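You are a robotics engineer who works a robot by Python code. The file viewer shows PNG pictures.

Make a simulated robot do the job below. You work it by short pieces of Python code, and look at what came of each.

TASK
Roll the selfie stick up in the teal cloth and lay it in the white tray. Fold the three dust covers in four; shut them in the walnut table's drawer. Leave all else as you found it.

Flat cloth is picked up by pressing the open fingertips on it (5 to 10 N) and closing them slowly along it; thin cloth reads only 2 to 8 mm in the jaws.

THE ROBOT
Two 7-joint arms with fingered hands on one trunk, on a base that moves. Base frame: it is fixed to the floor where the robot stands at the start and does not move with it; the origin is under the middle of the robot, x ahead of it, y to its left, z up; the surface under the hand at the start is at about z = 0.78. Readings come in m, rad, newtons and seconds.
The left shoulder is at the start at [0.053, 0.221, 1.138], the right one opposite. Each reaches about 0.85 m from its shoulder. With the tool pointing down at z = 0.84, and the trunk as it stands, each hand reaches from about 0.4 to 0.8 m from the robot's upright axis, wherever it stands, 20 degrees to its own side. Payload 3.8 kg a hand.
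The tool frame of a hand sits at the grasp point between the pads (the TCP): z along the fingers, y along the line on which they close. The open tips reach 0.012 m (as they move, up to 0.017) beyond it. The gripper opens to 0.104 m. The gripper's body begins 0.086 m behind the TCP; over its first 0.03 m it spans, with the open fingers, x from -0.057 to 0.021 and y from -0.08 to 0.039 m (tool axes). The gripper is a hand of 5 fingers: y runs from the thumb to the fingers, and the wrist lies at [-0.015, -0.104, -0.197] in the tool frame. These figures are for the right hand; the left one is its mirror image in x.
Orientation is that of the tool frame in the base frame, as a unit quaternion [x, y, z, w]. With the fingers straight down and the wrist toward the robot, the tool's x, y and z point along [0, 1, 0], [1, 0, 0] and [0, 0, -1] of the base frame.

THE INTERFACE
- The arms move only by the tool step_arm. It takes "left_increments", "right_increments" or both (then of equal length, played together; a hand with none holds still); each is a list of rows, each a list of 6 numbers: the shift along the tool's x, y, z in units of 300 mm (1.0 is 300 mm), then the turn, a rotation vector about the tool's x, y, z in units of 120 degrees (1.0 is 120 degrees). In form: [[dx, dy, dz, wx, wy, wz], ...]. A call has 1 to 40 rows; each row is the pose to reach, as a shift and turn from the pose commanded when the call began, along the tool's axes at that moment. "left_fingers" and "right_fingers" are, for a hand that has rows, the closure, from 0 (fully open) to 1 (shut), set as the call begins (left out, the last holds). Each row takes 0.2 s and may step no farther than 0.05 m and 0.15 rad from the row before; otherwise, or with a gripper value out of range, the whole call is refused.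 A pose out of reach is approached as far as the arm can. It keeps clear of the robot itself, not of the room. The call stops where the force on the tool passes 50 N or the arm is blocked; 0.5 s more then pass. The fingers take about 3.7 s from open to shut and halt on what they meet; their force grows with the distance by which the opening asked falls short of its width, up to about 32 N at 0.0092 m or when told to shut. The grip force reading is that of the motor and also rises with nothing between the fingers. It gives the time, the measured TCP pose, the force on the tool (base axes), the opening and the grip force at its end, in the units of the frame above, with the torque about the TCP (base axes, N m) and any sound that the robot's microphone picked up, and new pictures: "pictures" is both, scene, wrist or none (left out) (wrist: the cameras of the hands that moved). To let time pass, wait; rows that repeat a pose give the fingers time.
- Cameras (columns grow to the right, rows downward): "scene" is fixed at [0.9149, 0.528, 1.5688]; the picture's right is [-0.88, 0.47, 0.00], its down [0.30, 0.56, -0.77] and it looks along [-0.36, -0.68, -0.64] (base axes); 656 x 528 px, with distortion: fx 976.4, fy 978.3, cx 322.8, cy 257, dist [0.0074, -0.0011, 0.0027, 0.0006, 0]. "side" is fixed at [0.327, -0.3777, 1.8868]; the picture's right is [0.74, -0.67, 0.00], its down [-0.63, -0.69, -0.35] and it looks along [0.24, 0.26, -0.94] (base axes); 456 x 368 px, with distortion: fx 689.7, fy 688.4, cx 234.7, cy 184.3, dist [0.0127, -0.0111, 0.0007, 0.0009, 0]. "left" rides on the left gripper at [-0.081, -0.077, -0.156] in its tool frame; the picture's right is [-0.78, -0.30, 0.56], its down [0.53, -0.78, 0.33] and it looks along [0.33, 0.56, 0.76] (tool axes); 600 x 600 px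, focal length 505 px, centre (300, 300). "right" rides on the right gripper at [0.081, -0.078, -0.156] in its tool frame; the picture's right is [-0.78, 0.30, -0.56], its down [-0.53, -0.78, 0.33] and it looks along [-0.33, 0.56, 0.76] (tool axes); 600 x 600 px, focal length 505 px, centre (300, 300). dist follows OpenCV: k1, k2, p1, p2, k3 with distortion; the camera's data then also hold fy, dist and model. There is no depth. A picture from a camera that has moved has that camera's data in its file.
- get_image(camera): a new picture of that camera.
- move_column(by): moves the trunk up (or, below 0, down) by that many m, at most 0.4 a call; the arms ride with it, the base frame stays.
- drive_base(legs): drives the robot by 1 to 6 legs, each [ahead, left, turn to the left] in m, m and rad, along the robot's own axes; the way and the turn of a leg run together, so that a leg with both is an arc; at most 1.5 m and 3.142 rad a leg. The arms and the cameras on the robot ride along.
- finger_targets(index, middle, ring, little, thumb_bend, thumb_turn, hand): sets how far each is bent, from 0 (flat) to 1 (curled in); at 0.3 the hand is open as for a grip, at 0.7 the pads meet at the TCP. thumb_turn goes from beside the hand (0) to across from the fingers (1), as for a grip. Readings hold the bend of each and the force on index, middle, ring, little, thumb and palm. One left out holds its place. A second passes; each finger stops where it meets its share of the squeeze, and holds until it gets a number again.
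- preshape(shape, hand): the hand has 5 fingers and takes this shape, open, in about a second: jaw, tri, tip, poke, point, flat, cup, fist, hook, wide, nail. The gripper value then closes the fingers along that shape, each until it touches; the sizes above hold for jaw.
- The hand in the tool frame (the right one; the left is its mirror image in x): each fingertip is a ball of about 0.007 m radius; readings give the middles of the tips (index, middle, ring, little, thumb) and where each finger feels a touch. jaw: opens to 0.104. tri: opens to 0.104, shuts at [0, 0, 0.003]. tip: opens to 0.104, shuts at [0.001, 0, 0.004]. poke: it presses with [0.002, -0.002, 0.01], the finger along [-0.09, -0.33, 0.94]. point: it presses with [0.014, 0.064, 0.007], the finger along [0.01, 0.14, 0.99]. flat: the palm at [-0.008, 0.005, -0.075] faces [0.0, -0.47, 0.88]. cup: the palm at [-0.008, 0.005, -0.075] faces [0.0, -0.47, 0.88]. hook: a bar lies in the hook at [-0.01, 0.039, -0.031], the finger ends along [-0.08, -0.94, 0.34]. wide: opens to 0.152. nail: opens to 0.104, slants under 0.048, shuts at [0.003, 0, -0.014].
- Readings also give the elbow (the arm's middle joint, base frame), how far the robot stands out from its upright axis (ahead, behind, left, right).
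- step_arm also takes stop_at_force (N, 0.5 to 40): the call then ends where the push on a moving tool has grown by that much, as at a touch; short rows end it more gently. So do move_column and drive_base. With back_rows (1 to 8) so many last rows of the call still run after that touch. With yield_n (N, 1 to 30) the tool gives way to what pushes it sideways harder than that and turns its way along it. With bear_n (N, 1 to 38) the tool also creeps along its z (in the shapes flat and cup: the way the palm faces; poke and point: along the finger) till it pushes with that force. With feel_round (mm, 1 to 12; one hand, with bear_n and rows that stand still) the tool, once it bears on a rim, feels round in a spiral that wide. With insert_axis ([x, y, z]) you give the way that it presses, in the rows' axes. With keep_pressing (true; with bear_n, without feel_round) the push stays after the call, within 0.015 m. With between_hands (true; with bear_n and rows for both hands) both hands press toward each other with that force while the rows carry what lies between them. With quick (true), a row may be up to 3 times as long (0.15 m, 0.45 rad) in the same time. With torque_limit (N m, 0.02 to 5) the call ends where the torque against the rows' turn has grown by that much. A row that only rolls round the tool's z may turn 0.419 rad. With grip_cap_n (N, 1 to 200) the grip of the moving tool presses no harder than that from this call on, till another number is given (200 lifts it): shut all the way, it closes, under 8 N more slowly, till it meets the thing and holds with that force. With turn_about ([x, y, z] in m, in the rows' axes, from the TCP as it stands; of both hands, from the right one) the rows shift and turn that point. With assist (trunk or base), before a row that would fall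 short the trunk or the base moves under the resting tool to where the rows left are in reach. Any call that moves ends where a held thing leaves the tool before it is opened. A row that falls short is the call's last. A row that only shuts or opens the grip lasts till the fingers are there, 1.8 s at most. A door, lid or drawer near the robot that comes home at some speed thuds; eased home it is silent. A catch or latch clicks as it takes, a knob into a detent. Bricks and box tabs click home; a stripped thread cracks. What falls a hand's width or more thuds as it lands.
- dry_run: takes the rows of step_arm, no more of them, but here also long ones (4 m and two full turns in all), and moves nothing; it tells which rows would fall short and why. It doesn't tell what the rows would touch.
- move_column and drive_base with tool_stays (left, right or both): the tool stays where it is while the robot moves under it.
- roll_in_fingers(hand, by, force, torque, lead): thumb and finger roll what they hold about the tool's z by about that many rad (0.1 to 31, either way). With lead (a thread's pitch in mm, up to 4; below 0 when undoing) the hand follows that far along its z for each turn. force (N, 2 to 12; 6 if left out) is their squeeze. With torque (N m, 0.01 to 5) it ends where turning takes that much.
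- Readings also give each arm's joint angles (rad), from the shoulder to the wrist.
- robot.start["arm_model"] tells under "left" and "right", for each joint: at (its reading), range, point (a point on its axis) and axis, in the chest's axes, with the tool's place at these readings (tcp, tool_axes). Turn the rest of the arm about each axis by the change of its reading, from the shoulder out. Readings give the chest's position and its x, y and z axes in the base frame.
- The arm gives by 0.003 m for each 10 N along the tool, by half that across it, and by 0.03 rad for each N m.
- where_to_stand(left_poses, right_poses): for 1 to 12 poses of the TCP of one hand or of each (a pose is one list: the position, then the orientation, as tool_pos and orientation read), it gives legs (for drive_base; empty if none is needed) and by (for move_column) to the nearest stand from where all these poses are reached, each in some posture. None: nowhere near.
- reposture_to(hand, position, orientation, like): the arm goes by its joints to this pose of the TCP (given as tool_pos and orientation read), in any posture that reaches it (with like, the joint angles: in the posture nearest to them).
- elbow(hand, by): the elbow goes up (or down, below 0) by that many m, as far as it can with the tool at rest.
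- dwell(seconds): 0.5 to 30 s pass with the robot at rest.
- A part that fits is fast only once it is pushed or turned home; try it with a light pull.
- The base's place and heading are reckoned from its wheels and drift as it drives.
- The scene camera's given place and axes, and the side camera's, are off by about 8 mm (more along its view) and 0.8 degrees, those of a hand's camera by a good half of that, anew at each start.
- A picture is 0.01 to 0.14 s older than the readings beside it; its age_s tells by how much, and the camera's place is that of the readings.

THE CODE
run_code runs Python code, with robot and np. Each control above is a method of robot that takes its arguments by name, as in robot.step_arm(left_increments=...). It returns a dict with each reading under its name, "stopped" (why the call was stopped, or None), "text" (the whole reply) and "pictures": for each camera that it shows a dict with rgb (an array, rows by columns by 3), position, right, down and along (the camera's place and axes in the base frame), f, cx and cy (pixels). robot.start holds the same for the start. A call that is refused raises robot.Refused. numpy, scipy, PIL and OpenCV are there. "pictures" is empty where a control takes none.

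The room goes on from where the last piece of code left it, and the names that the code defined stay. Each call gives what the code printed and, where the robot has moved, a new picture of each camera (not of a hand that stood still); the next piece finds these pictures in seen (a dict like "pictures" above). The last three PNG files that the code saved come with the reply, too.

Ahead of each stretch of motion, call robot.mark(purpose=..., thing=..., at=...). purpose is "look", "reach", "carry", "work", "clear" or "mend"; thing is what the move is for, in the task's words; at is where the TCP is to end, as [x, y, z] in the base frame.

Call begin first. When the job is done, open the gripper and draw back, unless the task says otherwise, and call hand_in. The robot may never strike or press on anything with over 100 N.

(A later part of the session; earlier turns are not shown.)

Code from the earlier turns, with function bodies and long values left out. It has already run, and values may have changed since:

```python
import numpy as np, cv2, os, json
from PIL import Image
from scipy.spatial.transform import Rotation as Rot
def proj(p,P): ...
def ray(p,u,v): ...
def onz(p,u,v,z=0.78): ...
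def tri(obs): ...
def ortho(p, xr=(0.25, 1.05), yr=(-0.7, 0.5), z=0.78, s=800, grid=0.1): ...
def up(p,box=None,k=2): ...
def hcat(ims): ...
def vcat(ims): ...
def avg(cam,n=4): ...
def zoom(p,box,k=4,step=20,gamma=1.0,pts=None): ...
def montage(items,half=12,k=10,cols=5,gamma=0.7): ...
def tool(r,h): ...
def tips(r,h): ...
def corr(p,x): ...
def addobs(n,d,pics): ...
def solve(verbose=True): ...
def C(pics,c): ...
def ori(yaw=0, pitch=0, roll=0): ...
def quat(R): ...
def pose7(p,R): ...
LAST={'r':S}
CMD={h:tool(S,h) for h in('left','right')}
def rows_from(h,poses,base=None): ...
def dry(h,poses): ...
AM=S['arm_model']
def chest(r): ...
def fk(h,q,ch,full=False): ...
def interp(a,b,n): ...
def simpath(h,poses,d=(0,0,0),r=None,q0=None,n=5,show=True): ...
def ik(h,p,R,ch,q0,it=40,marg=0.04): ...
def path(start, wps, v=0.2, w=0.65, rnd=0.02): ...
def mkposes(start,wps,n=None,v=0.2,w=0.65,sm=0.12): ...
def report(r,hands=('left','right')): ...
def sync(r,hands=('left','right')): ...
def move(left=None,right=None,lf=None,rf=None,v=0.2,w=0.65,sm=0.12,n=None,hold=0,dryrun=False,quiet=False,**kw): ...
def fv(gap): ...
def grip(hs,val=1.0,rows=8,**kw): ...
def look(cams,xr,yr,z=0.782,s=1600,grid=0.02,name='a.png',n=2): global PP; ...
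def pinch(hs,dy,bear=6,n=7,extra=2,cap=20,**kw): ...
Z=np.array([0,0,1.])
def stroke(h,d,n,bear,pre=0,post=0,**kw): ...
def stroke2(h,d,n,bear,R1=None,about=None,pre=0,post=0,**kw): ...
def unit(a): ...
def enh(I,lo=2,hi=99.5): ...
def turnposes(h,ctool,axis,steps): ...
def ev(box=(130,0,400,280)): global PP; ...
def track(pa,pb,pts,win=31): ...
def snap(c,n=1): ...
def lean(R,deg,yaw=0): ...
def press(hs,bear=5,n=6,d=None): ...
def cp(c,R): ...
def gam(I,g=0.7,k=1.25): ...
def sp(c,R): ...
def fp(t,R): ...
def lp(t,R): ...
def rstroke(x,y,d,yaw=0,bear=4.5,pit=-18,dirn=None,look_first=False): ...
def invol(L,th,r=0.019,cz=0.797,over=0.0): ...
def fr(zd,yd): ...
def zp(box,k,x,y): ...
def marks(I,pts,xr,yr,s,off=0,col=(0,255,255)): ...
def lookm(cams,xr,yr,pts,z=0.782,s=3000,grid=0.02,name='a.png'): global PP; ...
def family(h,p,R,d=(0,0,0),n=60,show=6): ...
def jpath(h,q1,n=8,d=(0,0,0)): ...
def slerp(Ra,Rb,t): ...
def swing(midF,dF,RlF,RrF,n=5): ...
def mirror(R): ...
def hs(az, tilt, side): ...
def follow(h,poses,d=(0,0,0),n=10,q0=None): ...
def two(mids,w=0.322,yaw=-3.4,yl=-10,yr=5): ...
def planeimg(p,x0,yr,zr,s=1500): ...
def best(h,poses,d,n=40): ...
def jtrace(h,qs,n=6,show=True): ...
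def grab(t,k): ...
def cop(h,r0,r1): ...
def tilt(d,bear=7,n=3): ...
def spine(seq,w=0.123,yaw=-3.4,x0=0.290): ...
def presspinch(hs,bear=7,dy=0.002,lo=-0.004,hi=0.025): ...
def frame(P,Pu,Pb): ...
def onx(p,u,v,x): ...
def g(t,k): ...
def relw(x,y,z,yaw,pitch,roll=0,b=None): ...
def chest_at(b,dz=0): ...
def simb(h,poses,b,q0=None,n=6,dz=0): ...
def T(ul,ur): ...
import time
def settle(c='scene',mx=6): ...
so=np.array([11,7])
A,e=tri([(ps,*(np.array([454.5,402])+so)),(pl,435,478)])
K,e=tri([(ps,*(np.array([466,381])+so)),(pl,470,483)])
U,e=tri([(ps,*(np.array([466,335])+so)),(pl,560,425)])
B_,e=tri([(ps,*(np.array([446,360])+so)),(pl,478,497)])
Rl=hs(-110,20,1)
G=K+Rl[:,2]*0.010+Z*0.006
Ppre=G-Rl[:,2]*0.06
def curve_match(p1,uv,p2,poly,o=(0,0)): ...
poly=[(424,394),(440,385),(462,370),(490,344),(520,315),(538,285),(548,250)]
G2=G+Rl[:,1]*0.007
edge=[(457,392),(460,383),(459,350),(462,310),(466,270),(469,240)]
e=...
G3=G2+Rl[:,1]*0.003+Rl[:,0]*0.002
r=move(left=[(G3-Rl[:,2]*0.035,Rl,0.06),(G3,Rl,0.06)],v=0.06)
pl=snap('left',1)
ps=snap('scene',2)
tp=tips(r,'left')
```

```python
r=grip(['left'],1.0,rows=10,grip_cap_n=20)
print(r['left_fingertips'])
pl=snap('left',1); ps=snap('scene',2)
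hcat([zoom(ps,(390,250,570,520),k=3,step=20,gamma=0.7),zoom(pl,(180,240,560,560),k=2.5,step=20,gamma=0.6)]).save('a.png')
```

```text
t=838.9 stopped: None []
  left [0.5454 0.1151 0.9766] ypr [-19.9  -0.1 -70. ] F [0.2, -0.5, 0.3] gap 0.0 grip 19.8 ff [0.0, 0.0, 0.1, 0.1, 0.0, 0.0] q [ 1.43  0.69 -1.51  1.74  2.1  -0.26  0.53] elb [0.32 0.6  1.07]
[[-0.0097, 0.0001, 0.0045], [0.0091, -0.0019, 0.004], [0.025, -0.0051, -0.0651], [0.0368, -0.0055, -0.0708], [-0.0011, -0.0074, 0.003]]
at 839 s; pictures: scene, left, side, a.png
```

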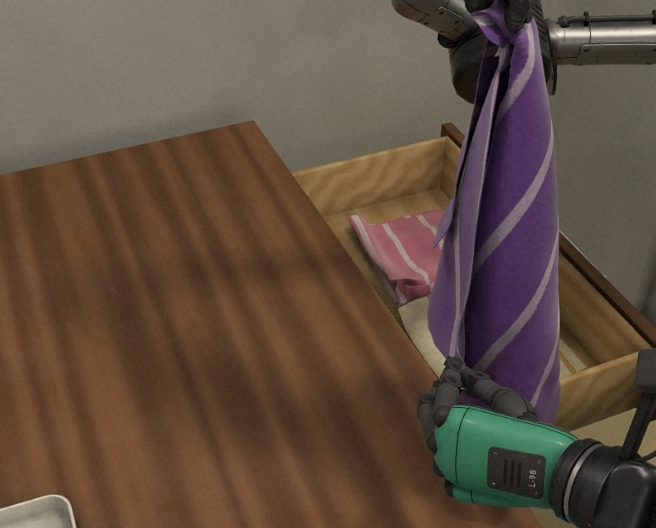

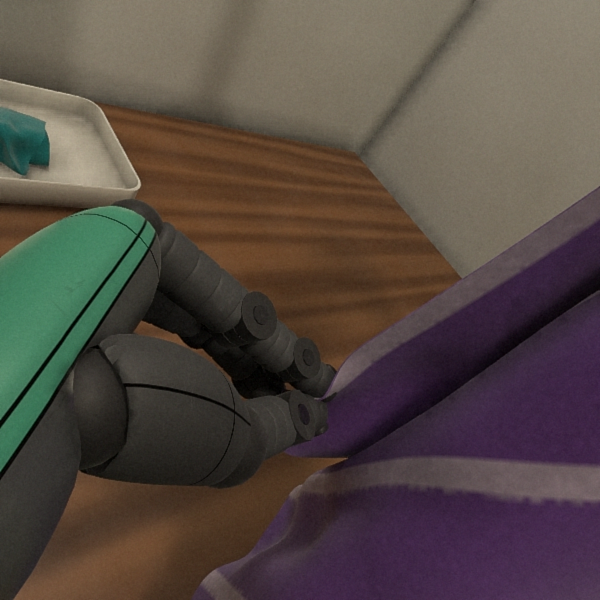

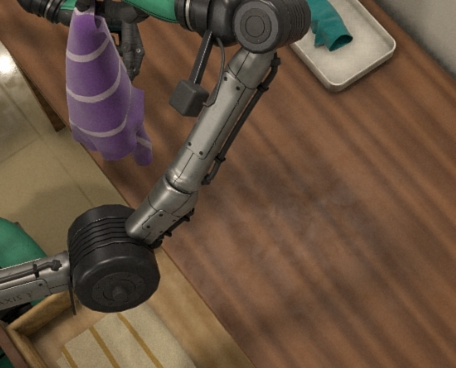

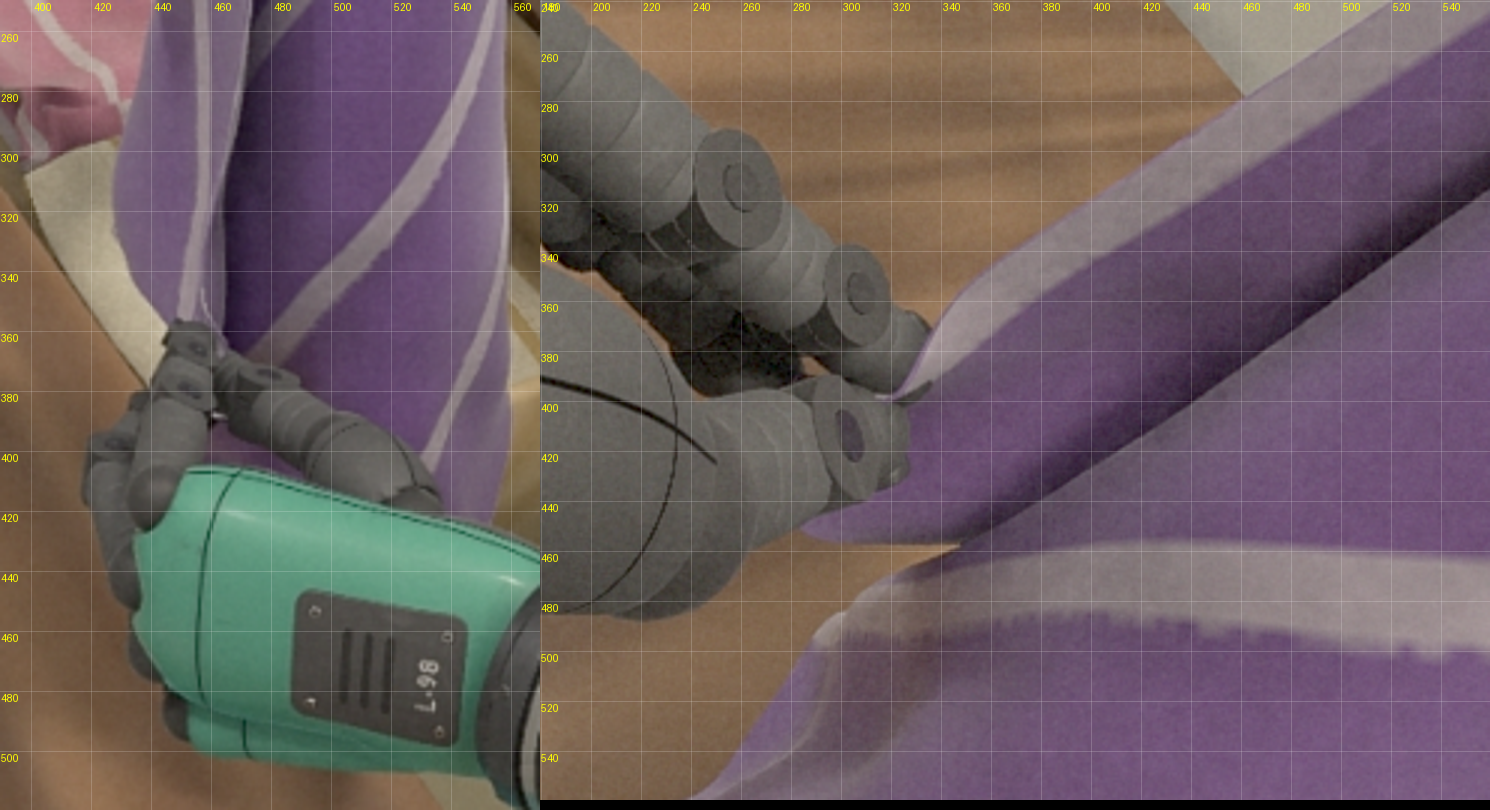

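```python
PLf=np.array([0.60,0.09,1.30]); PRf=np.array([0.55,-0.10,1.095])
RLf=ori(-25,-38); RRf=hs(68,25,-1)
WL,WR_=swing((PLf+PRf)/2,PLf-PRf,RLf,RRf,n=6)
print(np.linalg.norm(PLf-PRf))
simpath('left',WL); simpath('right',WR_)
r=move(left=WL,right=WR_,dryrun=True)
```

```text
0.2839454172900137
   left [0.569 0.146 1.011] err 0.000 0.00 (max 0.000 0.00) q [ 1.56  0.76 -1.52  1.79  1.72 -0.33  0.84] elbow [0.32 0.61 1.1 ] wrist [0.51 0.35 1.09]
   left [0.588 0.166 1.061] err 0.000 0.00 (max 0.000 0.00) q [ 1.68  0.79 -1.47  1.84  1.44 -0.47  1.03] elbow [0.32 0.62 1.13] wrist [0.51 0.35 1.15]
   left [0.6   0.173 1.121] err 0.000 0.00 (max 0.000 0.00) q [ 1.79  0.76 -1.4   1.85  1.28 -0.66  1.11] elbow [0.32 0.61 1.16] wrist [0.49 0.34 1.22]
   left [0.605 0.162 1.185] err 0.000 0.00 (max 0.000 0.00) q [ 1.91  0.65 -1.34  1.81  1.16 -0.84  1.12] elbow [0.33 0.59 1.19] wrist [0.47 0.31 1.29]
   left [0.605 0.134 1.247] err 0.000 0.00 (max 0.000 0.00) q [ 2.04  0.49 -1.31  1.71  1.05 -1.02  1.09] elbow [0.35 0.55 1.23] wrist [0.45 0.26 1.35]
   left [0.6  0.09 1.3 ] err 0.000 0.00 (max 0.000 0.00) q [ 2.16  0.27 -1.31  1.56  0.93 -1.15  1.03] elbow [0.35 0.49 1.27] wrist [0.42 0.19 1.39]
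   right [ 0.494 -0.002  1.258] err 0.000 0.00 (max 0.000 0.00) q [ 1.35  0.71 -0.23  1.31  2.35 -1.74 -0.52] elbow [ 0.31 -0.19  1.08] wrist [ 0.55 -0.21  1.31]
   right [ 0.493 -0.053  1.233] err 0.000 0.00 (max 0.000 0.00) q [ 1.06  0.81  0.03  1.46  2.27 -1.63 -0.29] elbow [ 0.27 -0.22  1.04] wrist [ 0.5  -0.27  1.27]
   right [ 0.498 -0.09   1.198] err 0.000 0.00 (max 0.000 0.00) q [ 0.75  0.84  0.29  1.61  2.14 -1.51 -0.07] elbow [ 0.22 -0.23  1.  ] wrist [ 0.45 -0.31  1.22]
   right [ 0.51  -0.11   1.159] err 0.000 0.00 (max 0.000 0.00) q [ 0.48  0.82  0.48  1.76  1.97 -1.37  0.18] elbow [ 0.18 -0.23  0.97] wrist [ 0.41 -0.31  1.19]
   right [ 0.528 -0.113  1.123] err 0.000 0.00 (max 0.000 0.00) q [ 0.28  0.82  0.55  1.93  1.74 -1.21  0.51] elbow [ 0.14 -0.23  0.95] wrist [ 0.39 -0.28  1.17]
   right [ 0.55  -0.1    1.095] err 0.000 0.00 (max 0.000 0.00) q [ 0.16  0.89  0.51  2.08  1.44 -1.09  1.  ] elbow [ 0.12 -0.25  0.97] wrist [ 0.38 -0.23  1.16]
19 rows; every row is in reach
left
at 839 s; pictures: scene, side
```

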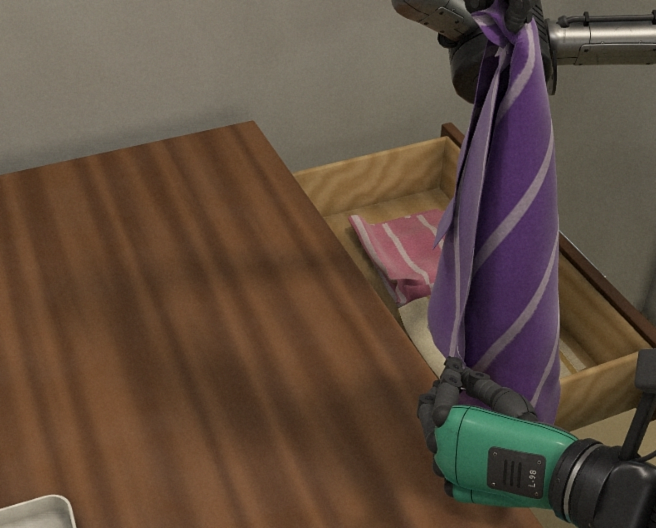

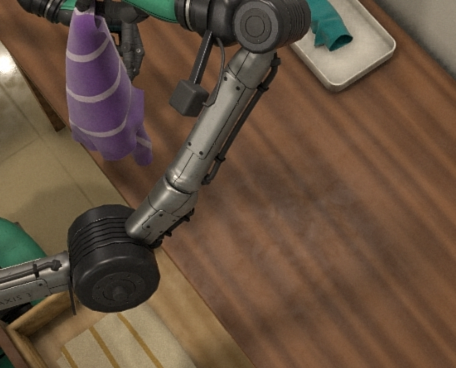

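```python
robot.mark(purpose='work',thing='purple dust cover (hang it from a true corner)',at=[0.60,0.09,1.30])
r=move(left=WL,right=WR_,v=0.17)
ps=snap('scene',1); pr=snap('right',1); pl=snap('left',1)
hcat([Image.fromarray(ps['rgb']),Image.fromarray(pr['rgb'])]).save('a.png')
```

```text
t=843.3 stopped: None []
  left [0.599  0.089  1.3005] ypr [-24.8 -37.9  -0.1] F [0.3, -0.5, -0.3] gap 0.0 grip 20.5 ff [0.0, 0.0, 0.0, 0.0, 0.0, 0.1] q [ 2.64  0.26 -1.87  1.56  1.28 -0.78  1.25] elb [0.27 0.48 1.36]
  right [ 0.5495 -0.1003  1.0957] ypr [-22.    0.1  65.3] F [1.2, 0.3, -1.5] gap 0.0 grip 20.5 ff [0.0, 0.1, 0.0, 0.1, 0.0, 0.0] q [-0.18  1.17  0.65  2.08  1.65 -0.8   1.01] elb [ 0.09 -0.29  1.04]
at 845 s; pictures: scene, right, left, side, a.png
```

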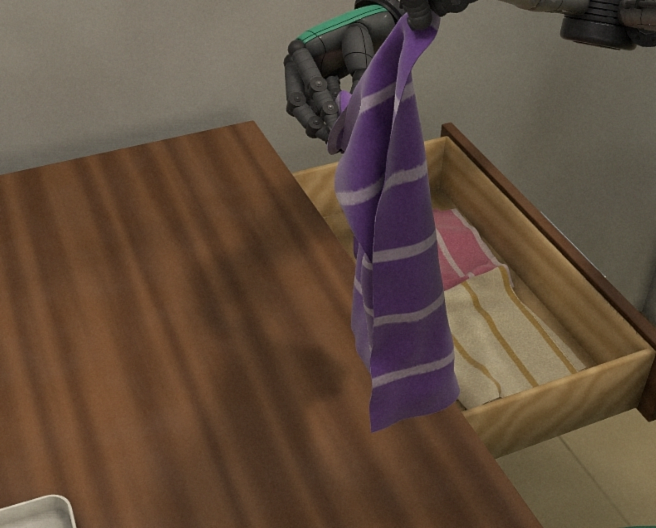

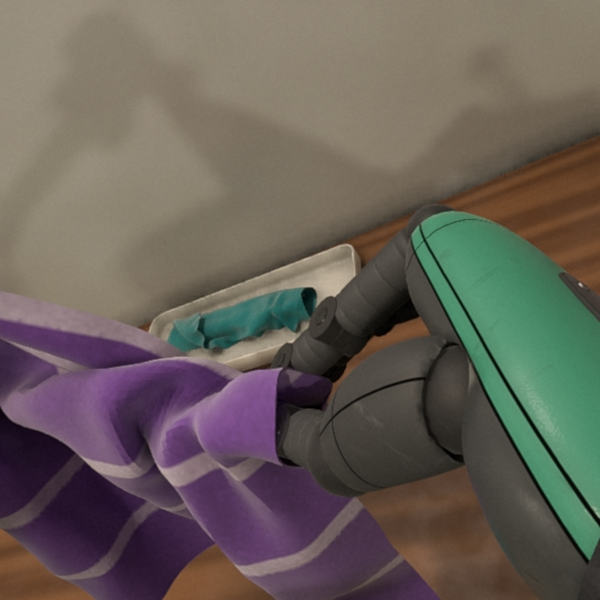

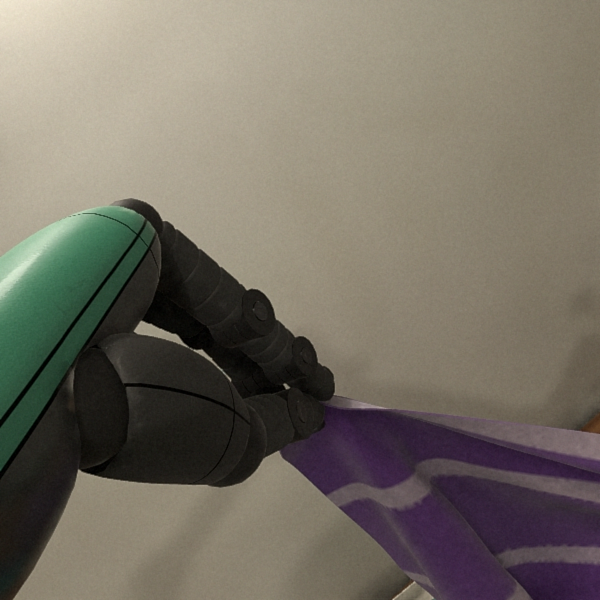

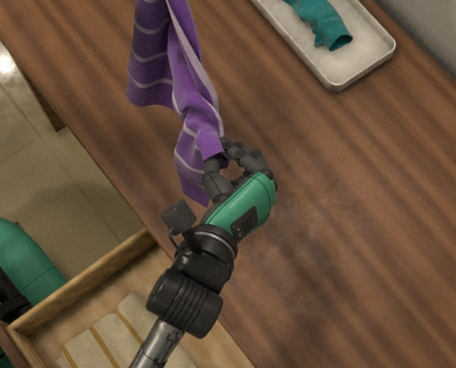

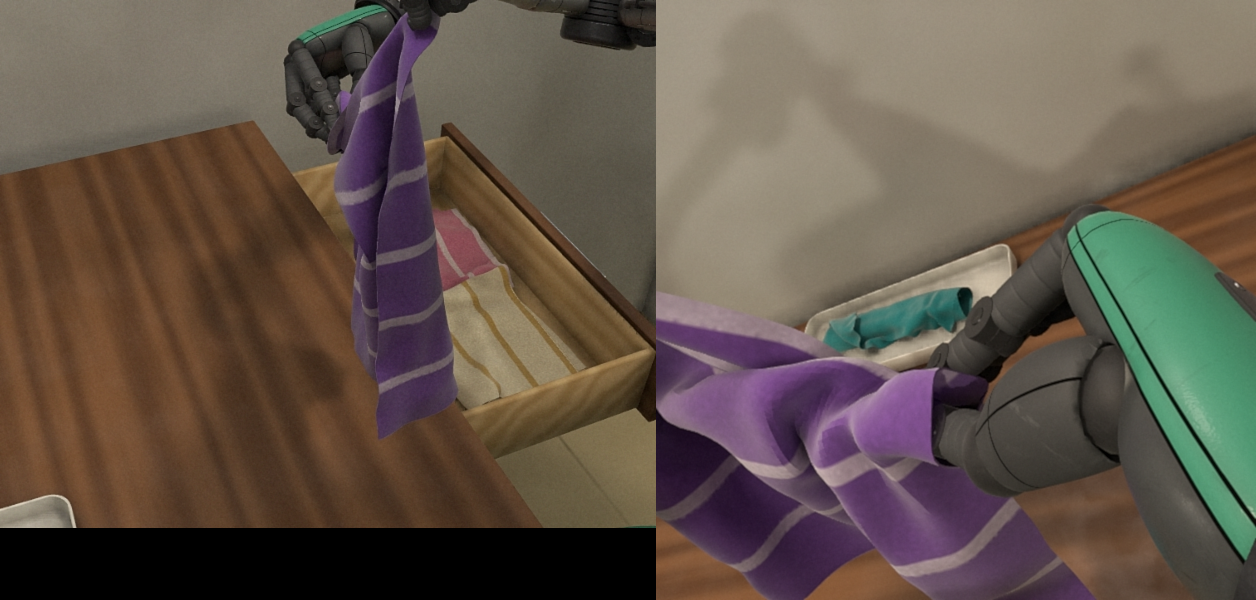

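```python
robot.mark(purpose='reach',thing='purple dust cover (the neighbouring corner)',at=[0.585,0.01,0.95])
p,R=CMD['right']
r=grip(['right'],fv(0.036),rows=5)
r=move(right=[(p-R[:,2]*0.04,R,0.1),(np.array([0.545,-0.135,1.0]),hs(72,20,-1))],v=0.12)
time.sleep(2.5); settle()
```

```text
t=847.2 stopped: None []
  right [ 0.5495 -0.1004  1.0956] ypr [-22.   -0.1  65.2] F [1.2, 0.0, -1.9] gap 0.0383 grip 0.0 ff [0.1, 0.1, 0.1, 0.1, 0.1, 0.0] q [-0.18  1.17  0.65  2.08  1.65 -0.8   1.01] elb [ 0.09 -0.29  1.04]
t=849.8 stopped: None []
  right [ 0.5446 -0.1356  1.    ] ypr [-18.3  -0.1  70.1] F [1.2, 0.1, -2.0] gap 0.0383 grip 0.1 ff [0.1, 0.0, 0.0, 0.0, 0.1, 0.0] q [-0.17  0.93  0.53  1.9   1.85 -0.82  0.53] elb [ 0.07 -0.25  0.97]
settled 1 0
at 854 s; pictures: scene, right, side
```

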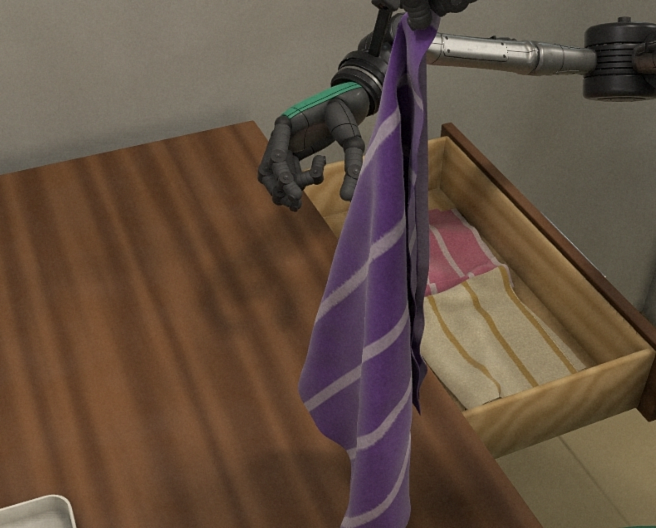

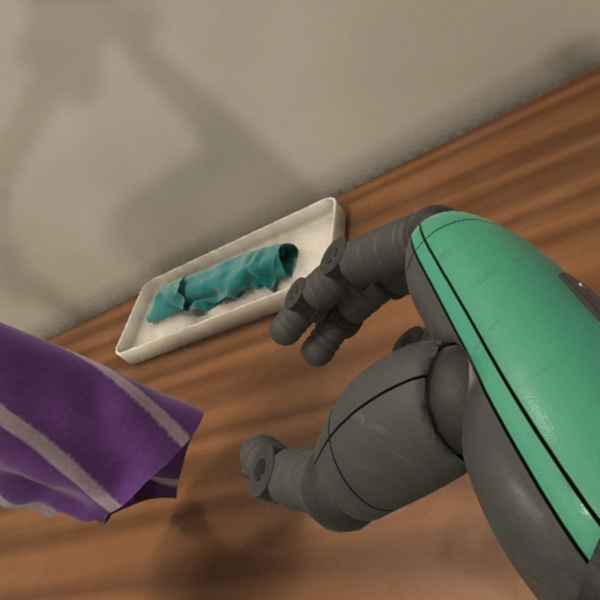

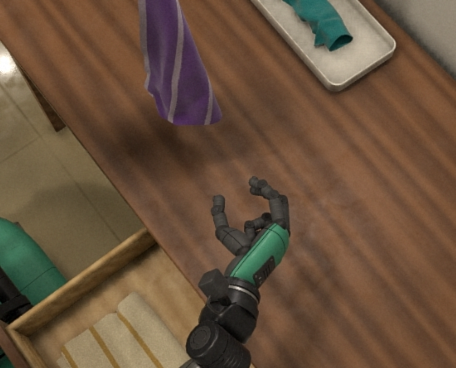

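```python
ps=snap('scene',3); pl=snap('left',2); pr=snap('right',2); pd=snap('side',3)
hcat([zoom(ps,(280,0,460,528),k=1.9,step=20,gamma=0.6),vcat([zoom(pd,(120,0,240,140),k=4,step=20,gamma=0.6),zoom(pr,(0,310,220,540),k=2,step=20,gamma=0.6)]),zoom(pl,(250,340,600,600),k=2,step=20,gamma=0.55)]).save('a.png')
```

```text
at 854 s; pictures: a.png
```

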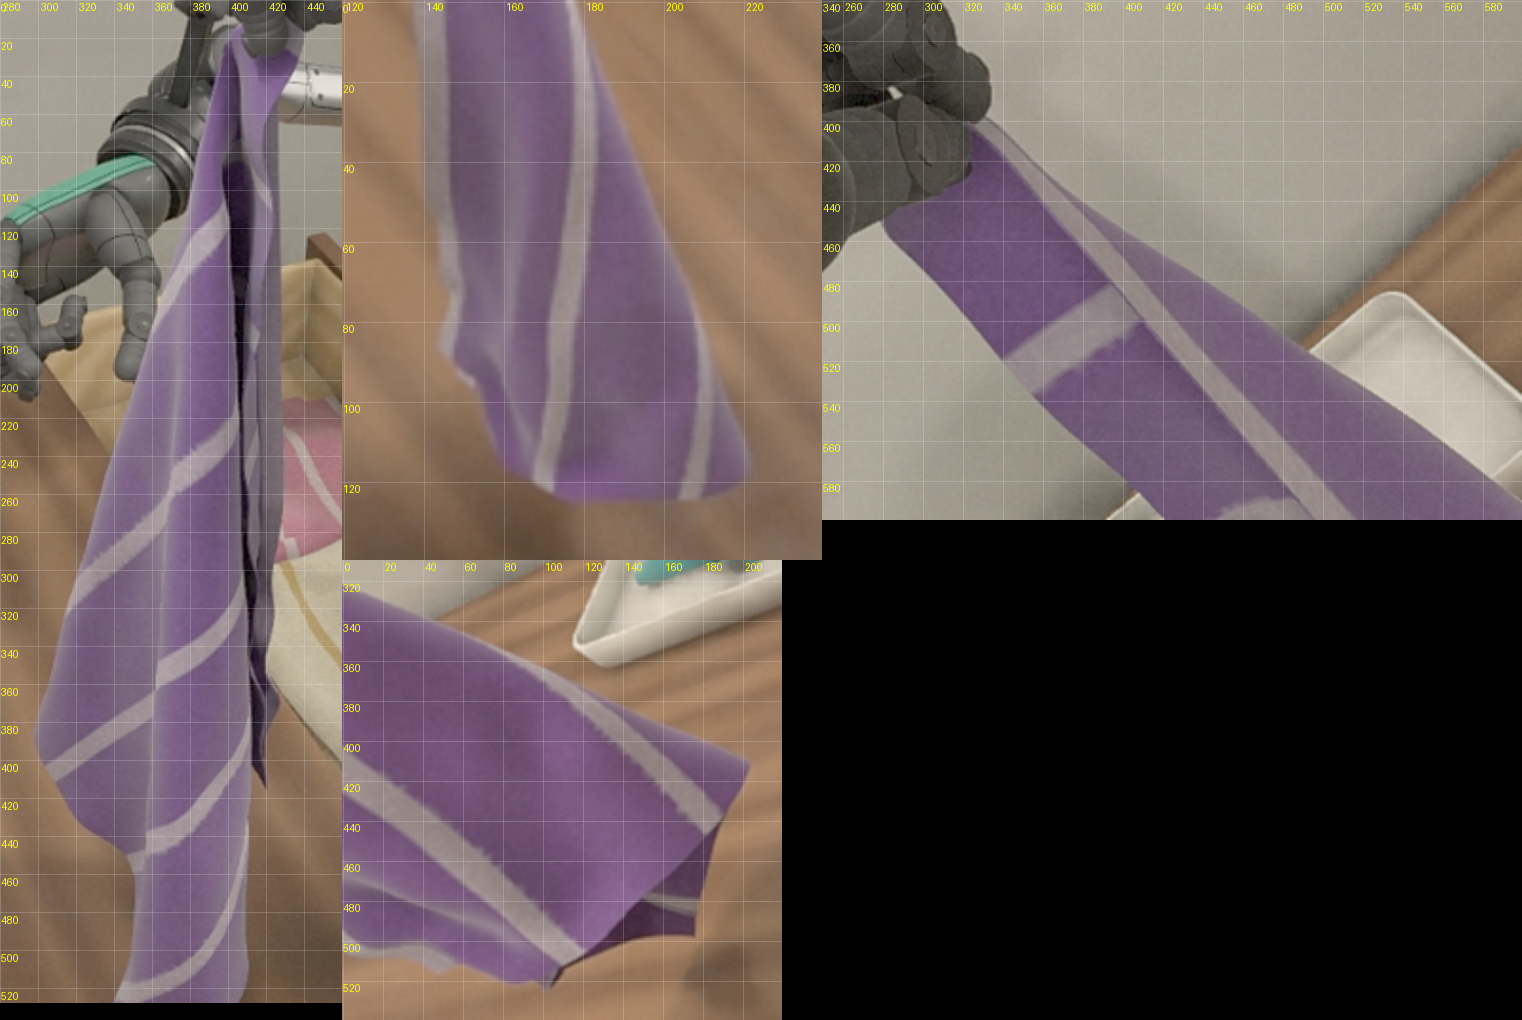

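```python
tp=tips(LAST['r'],'right'); print('right tips: side',[proj(pd,t).round(0) for t in tp[[0,1,4]]],'scene',[proj(ps,t).round(0) for t in tp[[0,1,4]]])
print('B',tri([(pd,144,86),(pr,48,516)]))
print('s1',tri([(pd,170,122),(pr,113,509)]))
print('s2',tri([(pd,206,124),(pr,185,442)]), tri([(ps,306+11,406+7),(pr,185,442)]))
print('B w scene',tri([(ps,427+11,372+7),(pr,48,516)]),tri([(ps,420+11,415+7),(pr,48,516)]))
print('tip2',tri([(ps,420+11,415+7),(pr,102,523)]))
print(CMD['left'][0])
hcat([zoom(ps,(380,260,450,440),k=5.5,step=10,gamma=0.5),zoom(pr,(0,450,140,540),k=6,step=10,gamma=0.55)]).save('a.png')
```

```text
right tips: side [array([250., 175.]), array([252., 183.]), array([217., 195.])] scene [array([296., 194.]), array([294., 204.]), array([347., 193.])]
B (array([0.5669, 0.0982, 0.9407]), [0.4836099669274532, 1.2215920492391372])
s1 (array([0.5546, 0.0221, 0.9478]), [0.3208217039560577, 1.0149948147538437])
s2 (array([ 0.5962, -0.0099,  0.9335]), [0.7232066243916055, 1.958381696225471]) (array([0.6284, 0.0309, 0.8962]), [3.286678063599482, 4.12514778492184])
B w scene (array([0.5531, 0.0824, 0.9531]), [9.15805133691448, 14.89656322690358]) (array([0.5692, 0.109 , 0.9354]), [3.3063542150443612, 4.815396053208764])
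tip2 (array([0.5627, 0.0886, 0.91  ]), [12.134845054963767, 17.74799786827334])
[0.6  0.09 1.3 ]
at 854 s; pictures: a.png
```

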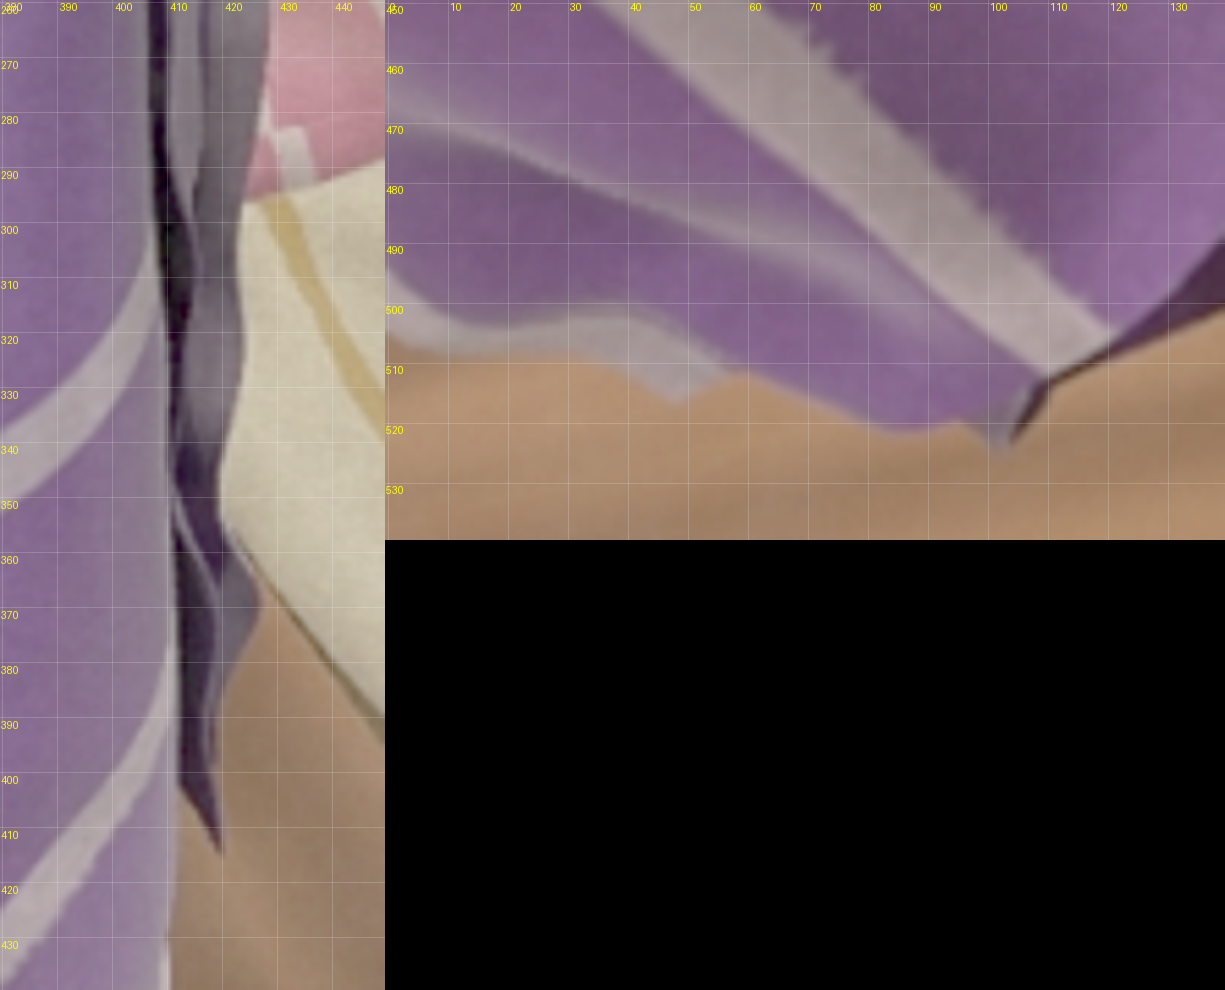

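```python
print([l for l in LAST['r']['text'].split('\n') if 'allow' in l]); print(np.array(AM['left']['range']).round(2).T)
H0=CMD['left'][0].copy(); B0=np.array([0.567,0.10,0.94]); offB=B0-H0
res=[]
for yaw in (45,65,85,105):
  for pitch in (-50,-38,-20):
    for pos in [(0.58,0.20,1.30),(0.55,0.30,1.30),(0.58,0.40,1.30),(0.52,0.45,1.30),(0.50,0.2,1.30)]:
        P=np.array(pos)
        poses=[((H0+P)/2,ori((-25+yaw)/2,(pitch-38)/2)),(P,ori(yaw,pitch))]
        q,me,mg,pts=follow('left',poses,n=8)
        if me<0.004: print('L',yaw,pitch,pos,'mg %.2f'%mg,q.round(2),pts[3].round(2),pts[5].round(2))
```

```text
["right joints allow a turn about the tool's z of: [2.793, -2.094]"]
[[-1.15 -0.4  -2.57  0.03 -2.86 -2.01 -3.  ]
 [ 2.97  2.57  2.57  2.51  2.86  2.01  3.  ]]
L 45 -50 (0.58, 0.2, 1.3) mg 0.06 [ 2.64 -0.18 -1.96  1.24  1.13 -1.95  1.69] [0.27 0.35 1.35] [0.42 0.06 1.35]
L 45 -50 (0.55, 0.3, 1.3) mg 0.06 [ 2.77  0.16 -2.    1.7   1.16 -1.95  1.8 ] [0.25 0.45 1.38] [0.39 0.16 1.35]
L 45 -50 (0.58, 0.4, 1.3) mg 0.06 [ 2.63  0.5  -1.93  1.84  0.85 -1.94  1.64] [0.27 0.55 1.34] [0.42 0.26 1.35]
L 45 -50 (0.52, 0.45, 1.3) mg 0.04 [ 2.8   0.71 -1.99  2.1   0.92 -1.97  1.65] [0.21 0.6  1.34] [0.36 0.31 1.35]
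L 45 -50 (0.5, 0.2, 1.3) mg 0.04 [ 2.9  -0.17 -1.99  1.5   1.43 -1.97  1.84] [0.21 0.36 1.39] [0.34 0.06 1.35]
L 45 -38 (0.58, 0.2, 1.3) mg 0.08 [ 2.63 -0.17 -1.91  1.12  1.27 -1.92  1.63] [0.27 0.36 1.35] [0.43 0.07 1.39]
L 45 -38 (0.55, 0.3, 1.3) mg 0.08 [ 2.75  0.2  -1.93  1.59  1.29 -1.93  1.72] [0.25 0.46 1.38] [0.4  0.17 1.39]
L 45 -38 (0.58, 0.4, 1.3) mg 0.10 [ 2.64  0.5  -1.88  1.71  1.05 -1.9   1.58] [0.26 0.55 1.35] [0.43 0.27 1.39]
L 45 -38 (0.52, 0.45, 1.3) mg 0.04 [ 2.75  0.73 -1.87  1.98  1.08 -1.97  1.56] [0.22 0.61 1.33] [0.37 0.32 1.39]
L 45 -38 (0.5, 0.2, 1.3) mg 0.04 [ 2.85 -0.11 -1.92  1.4   1.52 -1.97  1.78] [0.22 0.37 1.39] [0.35 0.07 1.39]
L 45 -20 (0.58, 0.2, 1.3) mg 0.09 [ 2.6  -0.17 -1.86  0.88  1.47 -1.92  1.5 ] [0.28 0.35 1.35] [0.45 0.09 1.45]
L 45 -20 (0.55, 0.3, 1.3) mg 0.10 [ 2.71  0.22 -1.88  1.39  1.5  -1.91  1.6 ] [0.26 0.47 1.38] [0.42 0.19 1.45]
L 45 -20 (0.58, 0.4, 1.3) mg 0.13 [ 2.64  0.48 -1.84  1.48  1.32 -1.87  1.46] [0.26 0.54 1.35] [0.45 0.29 1.45]
L 45 -20 (0.52, 0.45, 1.3) mg 0.05 [ 2.73  0.71 -1.81  1.75  1.34 -1.96  1.47] [0.22 0.6  1.33] [0.39 0.34 1.45]
L 45 -20 (0.5, 0.2, 1.3) mg 0.05 [ 2.8  -0.06 -1.87  1.23  1.69 -1.96  1.7 ] [0.24 0.39 1.39] [0.37 0.09 1.45]
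L 65 -50 (0.55, 0.3, 1.3) mg 0.04 [ 2.87 -0.21 -2.32  1.34  1.54 -1.97  1.82] [0.23 0.35 1.38] [0.44 0.11 1.35]
L 65 -50 (0.58, 0.4, 1.3) mg 0.04 [ 2.79  0.12 -2.29  1.52  1.25 -1.97  1.8 ] [0.25 0.45 1.38] [0.47 0.21 1.35]
L 65 -38 (0.55, 0.3, 1.3) mg 0.04 [ 2.85 -0.14 -2.27  1.24  1.64 -1.97  1.76] [0.23 0.37 1.39] [0.45 0.12 1.39]
L 65 -38 (0.58, 0.4, 1.3) mg 0.04 [ 2.76  0.18 -2.2   1.41  1.35 -1.97  1.73] [0.25 0.46 1.38] [0.48 0.22 1.39]
L 65 -20 (0.55, 0.3, 1.3) mg 0.04 [ 2.81 -0.07 -2.22  1.09  1.8  -1.97  1.69] [0.24 0.39 1.38] [0.47 0.16 1.45]
L 65 -20 (0.58, 0.4, 1.3) mg 0.04 [ 2.72  0.23 -2.11  1.23  1.52 -1.96  1.63] [0.26 0.47 1.37] [0.5  0.26 1.45]
L 65 -20 (0.52, 0.45, 1.3) mg 0.04 [ 2.92  0.44 -2.18  1.56  1.59 -1.97  1.69] [0.21 0.53 1.39] [0.44 0.31 1.45]
at 854 s; pictures: none, as the robot has not moved
```

```python
R00=CMD['left'][1]
for az in (0,15,30):
  for tl in (25,45):
    for pos in [(0.58,0.22,1.30),(0.56,0.28,1.30),(0.60,0.33,1.30)]:
        P=np.array(pos); Rf=hs(az,tl,1)
        poses=[(H0+(P-H0)*t,slerp(R00,Rf,t)) for t in (0.33,0.66,1)]
        q,me,mg,pts=follow('left',poses,n=6)
        print('L',az,tl,pos,'err %.3f mg %.2f'%(me,mg),q.round(2),pts[3].round(2),pts[5].round(2))
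for az in (0,20,40):
    for Bp in [(0.58,0.19,0.955),(0.56,0.25,0.955)]:
        Rf=hs(az,18,-1); Bp=np.array(Bp)
        q,me,mg,pts=follow('right',[(Bp-Rf[:,2]*0.12,Rf)],n=10)
        q2,me2,mg2,pts2=follow('right',[(Bp,Rf)],n=6,q0=q)
        print('R',az,Bp,'err %.3f mg %.2f'%(me,mg),q.round(2),pts[3].round(2),pts[5].round(2),'| %.3f %.2f'%(me2,mg2),q2.round(2))
```

```text
L 0 25 (0.58, 0.22, 1.3) err 0.018 mg 0.04 [ 2.56  0.08 -1.75  1.45  1.21 -1.97  2.96] [0.29 0.43 1.35] [0.4  0.12 1.38]
L 0 25 (0.56, 0.28, 1.3) err 0.024 mg 0.04 [ 2.61  0.3  -1.76  1.7   1.23 -1.97  2.96] [0.28 0.49 1.35] [0.38 0.18 1.38]
L 0 25 (0.6, 0.33, 1.3) err 0.000 mg 0.04 [ 2.48  0.43 -1.72  1.72  1.04 -1.96  2.92] [0.3  0.53 1.32] [0.41 0.23 1.37]
L 0 45 (0.58, 0.22, 1.3) err 0.000 mg 0.09 [ 2.67 -0.03 -1.9   1.18  1.59 -1.92  2.7 ] [0.27 0.4  1.37] [0.43 0.12 1.43]
L 0 45 (0.56, 0.28, 1.3) err 0.000 mg 0.09 [ 2.73  0.19 -1.9   1.46  1.59 -1.92  2.75] [0.25 0.46 1.38] [0.41 0.18 1.43]
L 0 45 (0.6, 0.33, 1.3) err 0.000 mg 0.11 [ 2.64  0.31 -1.87  1.43  1.43 -1.9   2.64] [0.27 0.49 1.36] [0.45 0.23 1.43]
L 15 25 (0.58, 0.22, 1.3) err 0.021 mg 0.04 [ 2.93 -0.36 -2.39  1.13  1.95 -1.74  2.96] [0.21 0.31 1.38] [0.43 0.07 1.38]
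L 15 25 (0.56, 0.28, 1.3) err 0.050 mg 0.04 [ 2.79 -0.01 -2.07  1.34  1.56 -1.97  2.96] [0.25 0.4  1.38] [0.43 0.13 1.4 ]
L 15 25 (0.6, 0.33, 1.3) err 0.030 mg 0.04 [ 2.65  0.18 -1.99  1.43  1.31 -1.97  2.96] [0.28 0.46 1.36] [0.46 0.18 1.39]
L 15 45 (0.58, 0.22, 1.3) err 0.000 mg 0.04 [ 2.73 -0.3  -2.22  0.86  1.89 -1.97  2.71] [0.25 0.32 1.36] [0.46 0.08 1.43]
L 15 45 (0.56, 0.28, 1.3) err 0.000 mg 0.04 [ 2.81 -0.03 -2.12  1.22  1.81 -1.97  2.83] [0.24 0.4  1.39] [0.44 0.14 1.43]
L 15 45 (0.6, 0.33, 1.3) err 0.000 mg 0.05 [ 2.71  0.09 -2.09  1.2   1.63 -1.95  2.75] [0.27 0.43 1.37] [0.48 0.19 1.43]
L 30 25 (0.58, 0.22, 1.3) err 0.049 mg 0.04 [ 2.76 -0.36 -2.33  0.94  1.8  -1.97  2.96] [0.25 0.31 1.35] [0.46 0.07 1.39]
L 30 25 (0.56, 0.28, 1.3) err 0.036 mg 0.04 [ 2.93 -0.36 -2.52  1.11  2.04 -1.89  2.96] [0.21 0.31 1.38] [0.46 0.1  1.39]
L 30 25 (0.6, 0.33, 1.3) err 0.030 mg 0.04 [ 2.81 -0.26 -2.53  1.08  1.88 -1.86  2.96] [0.24 0.34 1.37] [0.5  0.14 1.39]
L 30 45 (0.58, 0.22, 1.3) err 0.063 mg 0.04 [ 2.81 -0.36 -2.53  0.84  2.22 -1.97  2.77] [0.24 0.31 1.36] [0.48 0.11 1.44]
L 30 45 (0.56, 0.28, 1.3) err 0.007 mg 0.04 [ 2.87 -0.33 -2.53  0.97  2.19 -1.97  2.8 ] [0.23 0.32 1.37] [0.48 0.12 1.43]
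L 30 45 (0.6, 0.33, 1.3) err 0.000 mg 0.04 [ 2.74 -0.22 -2.5   0.89  2.01 -1.97  2.74] [0.26 0.35 1.36] [0.52 0.16 1.43]
R 0 [0.58  0.19  0.955] err 0.055 mg 0.14 [ 0.07 -0.27 -0.96  2.08 -1.59 -1.64  2.29] [0.09 0.09 0.86] [0.27 0.29 1.04] | 0.000 0.18 [ 0.4  -0.22 -0.78  1.75 -1.29 -1.62  2.44]
R 0 [0.56  0.25  0.955] err 0.062 mg 0.05 [ 0.13 -0.35 -1.08  1.9  -1.64 -1.78  2.35] [0.1  0.12 0.87] [0.25 0.35 1.04] | 0.000 0.09 [ 0.45 -0.32 -0.9   1.6  -1.32 -1.73  2.52]
R 20 [0.58  0.19  0.955] err 0.060 mg 0.07 [-0.16 -0.1  -0.79  2.44 -1.25 -1.21  2.05] [0.02 0.04 0.86] [0.26 0.18 1.04] | 0.000 0.33 [ 0.25 -0.07 -0.7   2.02 -1.05 -1.28  2.24]
R 20 [0.56  0.25  0.955] err 0.065 mg 0.20 [-0.14 -0.17 -0.97  2.31 -1.43 -1.3   2.14] [0.03 0.06 0.86] [0.24 0.24 1.04] | 0.000 0.26 [ 0.3  -0.15 -0.85  1.91 -1.14 -1.4   2.32]
R 40 [0.58  0.19  0.955] err 0.049 mg 0.04 [-0.14  0.03 -0.41  2.47 -0.55 -0.9   1.74] [ 0.04 -0.01  0.85] [0.3  0.09 1.02] | 0.000 0.34 [ 0.15  0.03 -0.53  2.18 -0.59 -0.98  1.9 ]
R 40 [0.56  0.25  0.955] err 0.055 mg 0.04 [-0.18 -0.05 -0.66  2.47 -0.84 -0.97  1.81] [0.02 0.02 0.85] [0.27 0.15 1.03] | 0.000 0.38 [ 0.19 -0.02 -0.71  2.11 -0.78 -1.06  2.03]
at 854 s; pictures: none, as the robot has not moved
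```

```python
def rolled(nu,pitch,roll):  # jaw normal azimuth nu, in-plane roll (index up positive) for the left hand
    return ori(nu,pitch)@Rot.from_euler('y',roll,degrees=True).as_matrix()
print(rolled(90,0,45).round(2),hs(0,45,1).round(2),sep='\n')
b=np.array(eval(g(LAST['r']['text'],'robot x, y, heading'))); print(b)
def fol(h,poses,dz,q0=None,n=6):
    ch=chest_at(b,dz); q=np.array(LAST['r'][h+'_joint angles'] if q0 is None else q0); cur=fk(h,q,ch); rg=np.array(AM[h]['range']); me=0
    for P in poses:
        for p,R in interp(cur,P,n):
            q,e,a,pts=ik(h,p,R,ch,q,it=25); me=max(me,e+a/4)
        cur=P
    return q,me,np.min(np.minimum(q-rg[:,0],rg[:,1]-q)),pts
for dz in (0.2,):
  for nu in (75,90,105):
    for pitch,roll in ((-25,0),(-10,0),(-20,25),(-10,25)):
      for pos in [(0.56,0.16,1.30),(0.58,0.24,1.30)]:
        P=np.array(pos); Rf=rolled(nu,pitch,roll)
        poses=[(H0,R00)]+[(H0+(P-H0)*t,slerp(R00,Rf,t)) for t in (0.33,0.66,1)]
        q,me,mg,pts=fol('left',poses,dz,n=5)
        print('L',dz,nu,pitch,roll,pos,'err %.3f mg %.2f'%(me,mg),q.round(2),pts[3].round(2),pts[5].round(2))
```

```text
[[-0.71  0.   -0.71]
 [ 0.    1.    0.  ]
 [ 0.71  0.   -0.71]]
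[[-0.71  0.    0.71]
 [ 0.    1.    0.  ]
 [-0.71  0.   -0.71]]
[0.0401 0.2107 0.004 ]
L 0.2 75 -25 0 (0.56, 0.16, 1.3) err 0.055 mg 0.04 [ 2.44 -0.36 -2.17  1.06  1.81 -1.97  2.24] [0.3  0.31 1.5 ] [0.48 0.03 1.44]
L 0.2 75 -25 0 (0.58, 0.24, 1.3) err 0.000 mg 0.04 [ 2.43 -0.33 -2.32  1.04  1.83 -1.97  2.15] [0.31 0.32 1.5 ] [0.52 0.07 1.43]
L 0.2 75 -10 0 (0.56, 0.16, 1.3) err 0.013 mg 0.04 [ 2.39 -0.36 -2.14  0.89  1.92 -1.97  2.19] [0.31 0.31 1.49] [0.5  0.04 1.48]
L 0.2 75 -10 0 (0.58, 0.24, 1.3) err 0.000 mg 0.06 [ 2.39 -0.14 -2.12  1.09  1.81 -1.95  2.19] [0.33 0.37 1.5 ] [0.53 0.11 1.48]
L 0.2 75 -20 25 (0.56, 0.16, 1.3) err 0.127 mg 0.04 [ 2.46 -0.36 -2.34  0.97  2.12 -1.97  1.97] [0.3  0.31 1.5 ] [0.52 0.07 1.46]
L 0.2 75 -20 25 (0.58, 0.24, 1.3) err 0.074 mg 0.04 [ 2.44 -0.36 -2.53  0.92  2.12 -1.97  1.82] [0.31 0.31 1.49] [0.56 0.11 1.45]
L 0.2 75 -10 25 (0.56, 0.16, 1.3) err 0.100 mg 0.04 [ 2.43 -0.36 -2.35  0.88  2.22 -1.97  1.91] [0.31 0.31 1.49] [0.54 0.07 1.47]
L 0.2 75 -10 25 (0.58, 0.24, 1.3) err 0.054 mg 0.04 [ 2.41 -0.36 -2.53  0.82  2.21 -1.97  1.76] [0.31 0.31 1.49] [0.57 0.11 1.46]
L 0.2 90 -25 0 (0.56, 0.16, 1.3) err 0.101 mg 0.04 [ 2.48 -0.36 -2.27  1.04  2.03 -1.97  2.39] [0.3  0.31 1.5 ] [0.5  0.05 1.45]
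L 0.2 90 -25 0 (0.58, 0.24, 1.3) err 0.052 mg 0.04 [ 2.47 -0.36 -2.53  0.97  2.11 -1.97  2.21] [0.3  0.31 1.5 ] [0.55 0.1  1.45]
L 0.2 90 -10 0 (0.56, 0.16, 1.3) err 0.050 mg 0.04 [ 2.43 -0.36 -2.25  0.89  2.14 -1.97  2.38] [0.31 0.31 1.49] [0.52 0.06 1.48]
L 0.2 90 -10 0 (0.58, 0.24, 1.3) err 0.001 mg 0.04 [ 2.43 -0.36 -2.49  0.82  2.21 -1.97  2.2 ] [0.31 0.31 1.49] [0.56 0.1  1.48]
L 0.2 90 -20 25 (0.56, 0.16, 1.3) err 0.164 mg 0.04 [ 2.5  -0.36 -2.53  0.95  2.45 -1.97  2.1 ] [0.3  0.31 1.51] [0.55 0.1  1.46]
L 0.2 90 -20 25 (0.58, 0.24, 1.3) err 0.121 mg 0.04 [ 2.45 -0.36 -2.53  0.95  2.26 -1.97  2.04] [0.31 0.31 1.5 ] [0.56 0.1  1.44]
L 0.2 90 -10 25 (0.56, 0.16, 1.3) err 0.130 mg 0.04 [ 2.47 -0.36 -2.53  0.87  2.53 -1.97  2.08] [0.3  0.31 1.5 ] [0.56 0.11 1.48]
L 0.2 90 -10 25 (0.58, 0.24, 1.3) err 0.103 mg 0.04 [ 2.42 -0.36 -2.53  0.85  2.33 -1.97  2.01] [0.31 0.31 1.49] [0.57 0.11 1.46]
L 0.2 105 -25 0 (0.56, 0.16, 1.3) err 0.155 mg 0.04 [ 2.52 -0.36 -2.53  0.99  2.41 -1.97  2.45] [0.3  0.31 1.51] [0.54 0.1  1.46]
L 0.2 105 -25 0 (0.58, 0.24, 1.3) err 0.091 mg 0.04 [ 2.48 -0.36 -2.53  1.    2.23 -1.97  2.43] [0.3  0.31 1.5 ] [0.55 0.1  1.44]
L 0.2 105 -10 0 (0.56, 0.16, 1.3) err 0.082 mg 0.04 [ 2.46 -0.36 -2.36  0.88  2.35 -1.97  2.57] [0.3  0.31 1.5 ] [0.53 0.08 1.48]
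L 0.2 105 -10 0 (0.58, 0.24, 1.3) err 0.045 mg 0.04 [ 2.44 -0.36 -2.53  0.85  2.34 -1.97  2.43] [0.31 0.31 1.49] [0.56 0.11 1.47]
L 0.2 105 -20 25 (0.56, 0.16, 1.3) err 0.185 mg 0.04 [ 2.48 -0.36 -2.53  0.95  2.62 -1.97  2.38] [0.3  0.31 1.5 ] [0.55 0.1  1.46]
L 0.2 105 -20 25 (0.58, 0.24, 1.3) err 0.172 mg 0.04 [ 2.46 -0.36 -2.53  0.97  2.42 -1.97  2.31] [0.31 0.31 1.5 ] [0.55 0.1  1.44]
L 0.2 105 -10 25 (0.56, 0.16, 1.3) err 0.147 mg 0.04 [ 2.45 -0.36 -2.53  0.87  2.68 -1.97  2.36] [0.31 0.31 1.5 ] [0.56 0.11 1.47]
L 0.2 105 -10 25 (0.58, 0.24, 1.3) err 0.128 mg 0.04 [ 2.44 -0.22 -2.53  0.94  2.51 -1.97  2.27] [0.32 0.35 1.5 ] [0.59 0.17 1.47]
at 854 s; pictures: none, as the robot has not moved
```

```python
def idn(al,tl): return fr(unit(al)*np.cos(np.radians(tl))-Z*np.sin(np.radians(tl)),unit(al-90))
for al,tl in ((45,20),(55,20),(35,20),(45,10)):
  for pos in [(0.62,0.12,1.30),(0.60,0.14,1.305)]:
    P=np.array(pos); Rf=idn(al,tl)
    poses=[(H0+(P-H0)*t,slerp(R00,Rf,t)) for t in (0.33,0.66,1)]
    q,me,mg,pts=follow('left',poses,n=6)
    print('L',al,tl,pos,'err %.3f mg %.2f'%(me,mg),q.round(2),pts[3].round(2),pts[5].round(2),Rf[:,0].round(2))
```

```text
L 45 20 (0.62, 0.12, 1.3) err 0.000 mg 0.29 [ 2.36 -0.11 -1.56  1.18  0.91 -1.5   0.01] [0.32 0.37 1.31] [0.42 0.07 1.38] [0.24 0.24 0.94]
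L 45 20 (0.6, 0.14, 1.305) err 0.000 mg 0.38 [ 2.4  -0.02 -1.56  1.32  0.94 -1.55  0.05] [0.32 0.4  1.32] [0.4  0.09 1.39] [0.24 0.24 0.94]
L 55 20 (0.62, 0.12, 1.3) err 0.000 mg 0.13 [ 2.38 -0.27 -1.62  0.94  0.93 -1.59  0.03] [0.31 0.33 1.3 ] [0.43 0.03 1.38] [0.2  0.28 0.94]
L 55 20 (0.6, 0.14, 1.305) err 0.000 mg 0.24 [ 2.44 -0.16 -1.63  1.13  0.98 -1.63  0.08] [0.31 0.36 1.32] [0.41 0.05 1.39] [0.2  0.28 0.94]
L 35 20 (0.62, 0.12, 1.3) err 0.000 mg 0.43 [ 2.32  0.03 -1.5   1.35  0.89 -1.4  -0.04] [0.33 0.41 1.3 ] [0.41 0.1  1.38] [0.28 0.2  0.94]
L 35 20 (0.6, 0.14, 1.305) err 0.000 mg 0.51 [ 2.34  0.11 -1.49  1.47  0.92 -1.44 -0.02] [0.33 0.44 1.31] [0.39 0.12 1.39] [0.28 0.2  0.94]
L 45 10 (0.62, 0.12, 1.3) err 0.000 mg 0.29 [ 2.35 -0.11 -1.61  1.26  0.77 -1.52  0.01] [0.32 0.37 1.3 ] [0.41 0.06 1.35] [0.12 0.12 0.98]
L 45 10 (0.6, 0.14, 1.305) err 0.000 mg 0.38 [ 2.39 -0.02 -1.61  1.4   0.81 -1.57  0.05] [0.32 0.4  1.32] [0.39 0.08 1.35] [0.12 0.12 0.98]
at 854 s; pictures: none, as the robot has not moved
```

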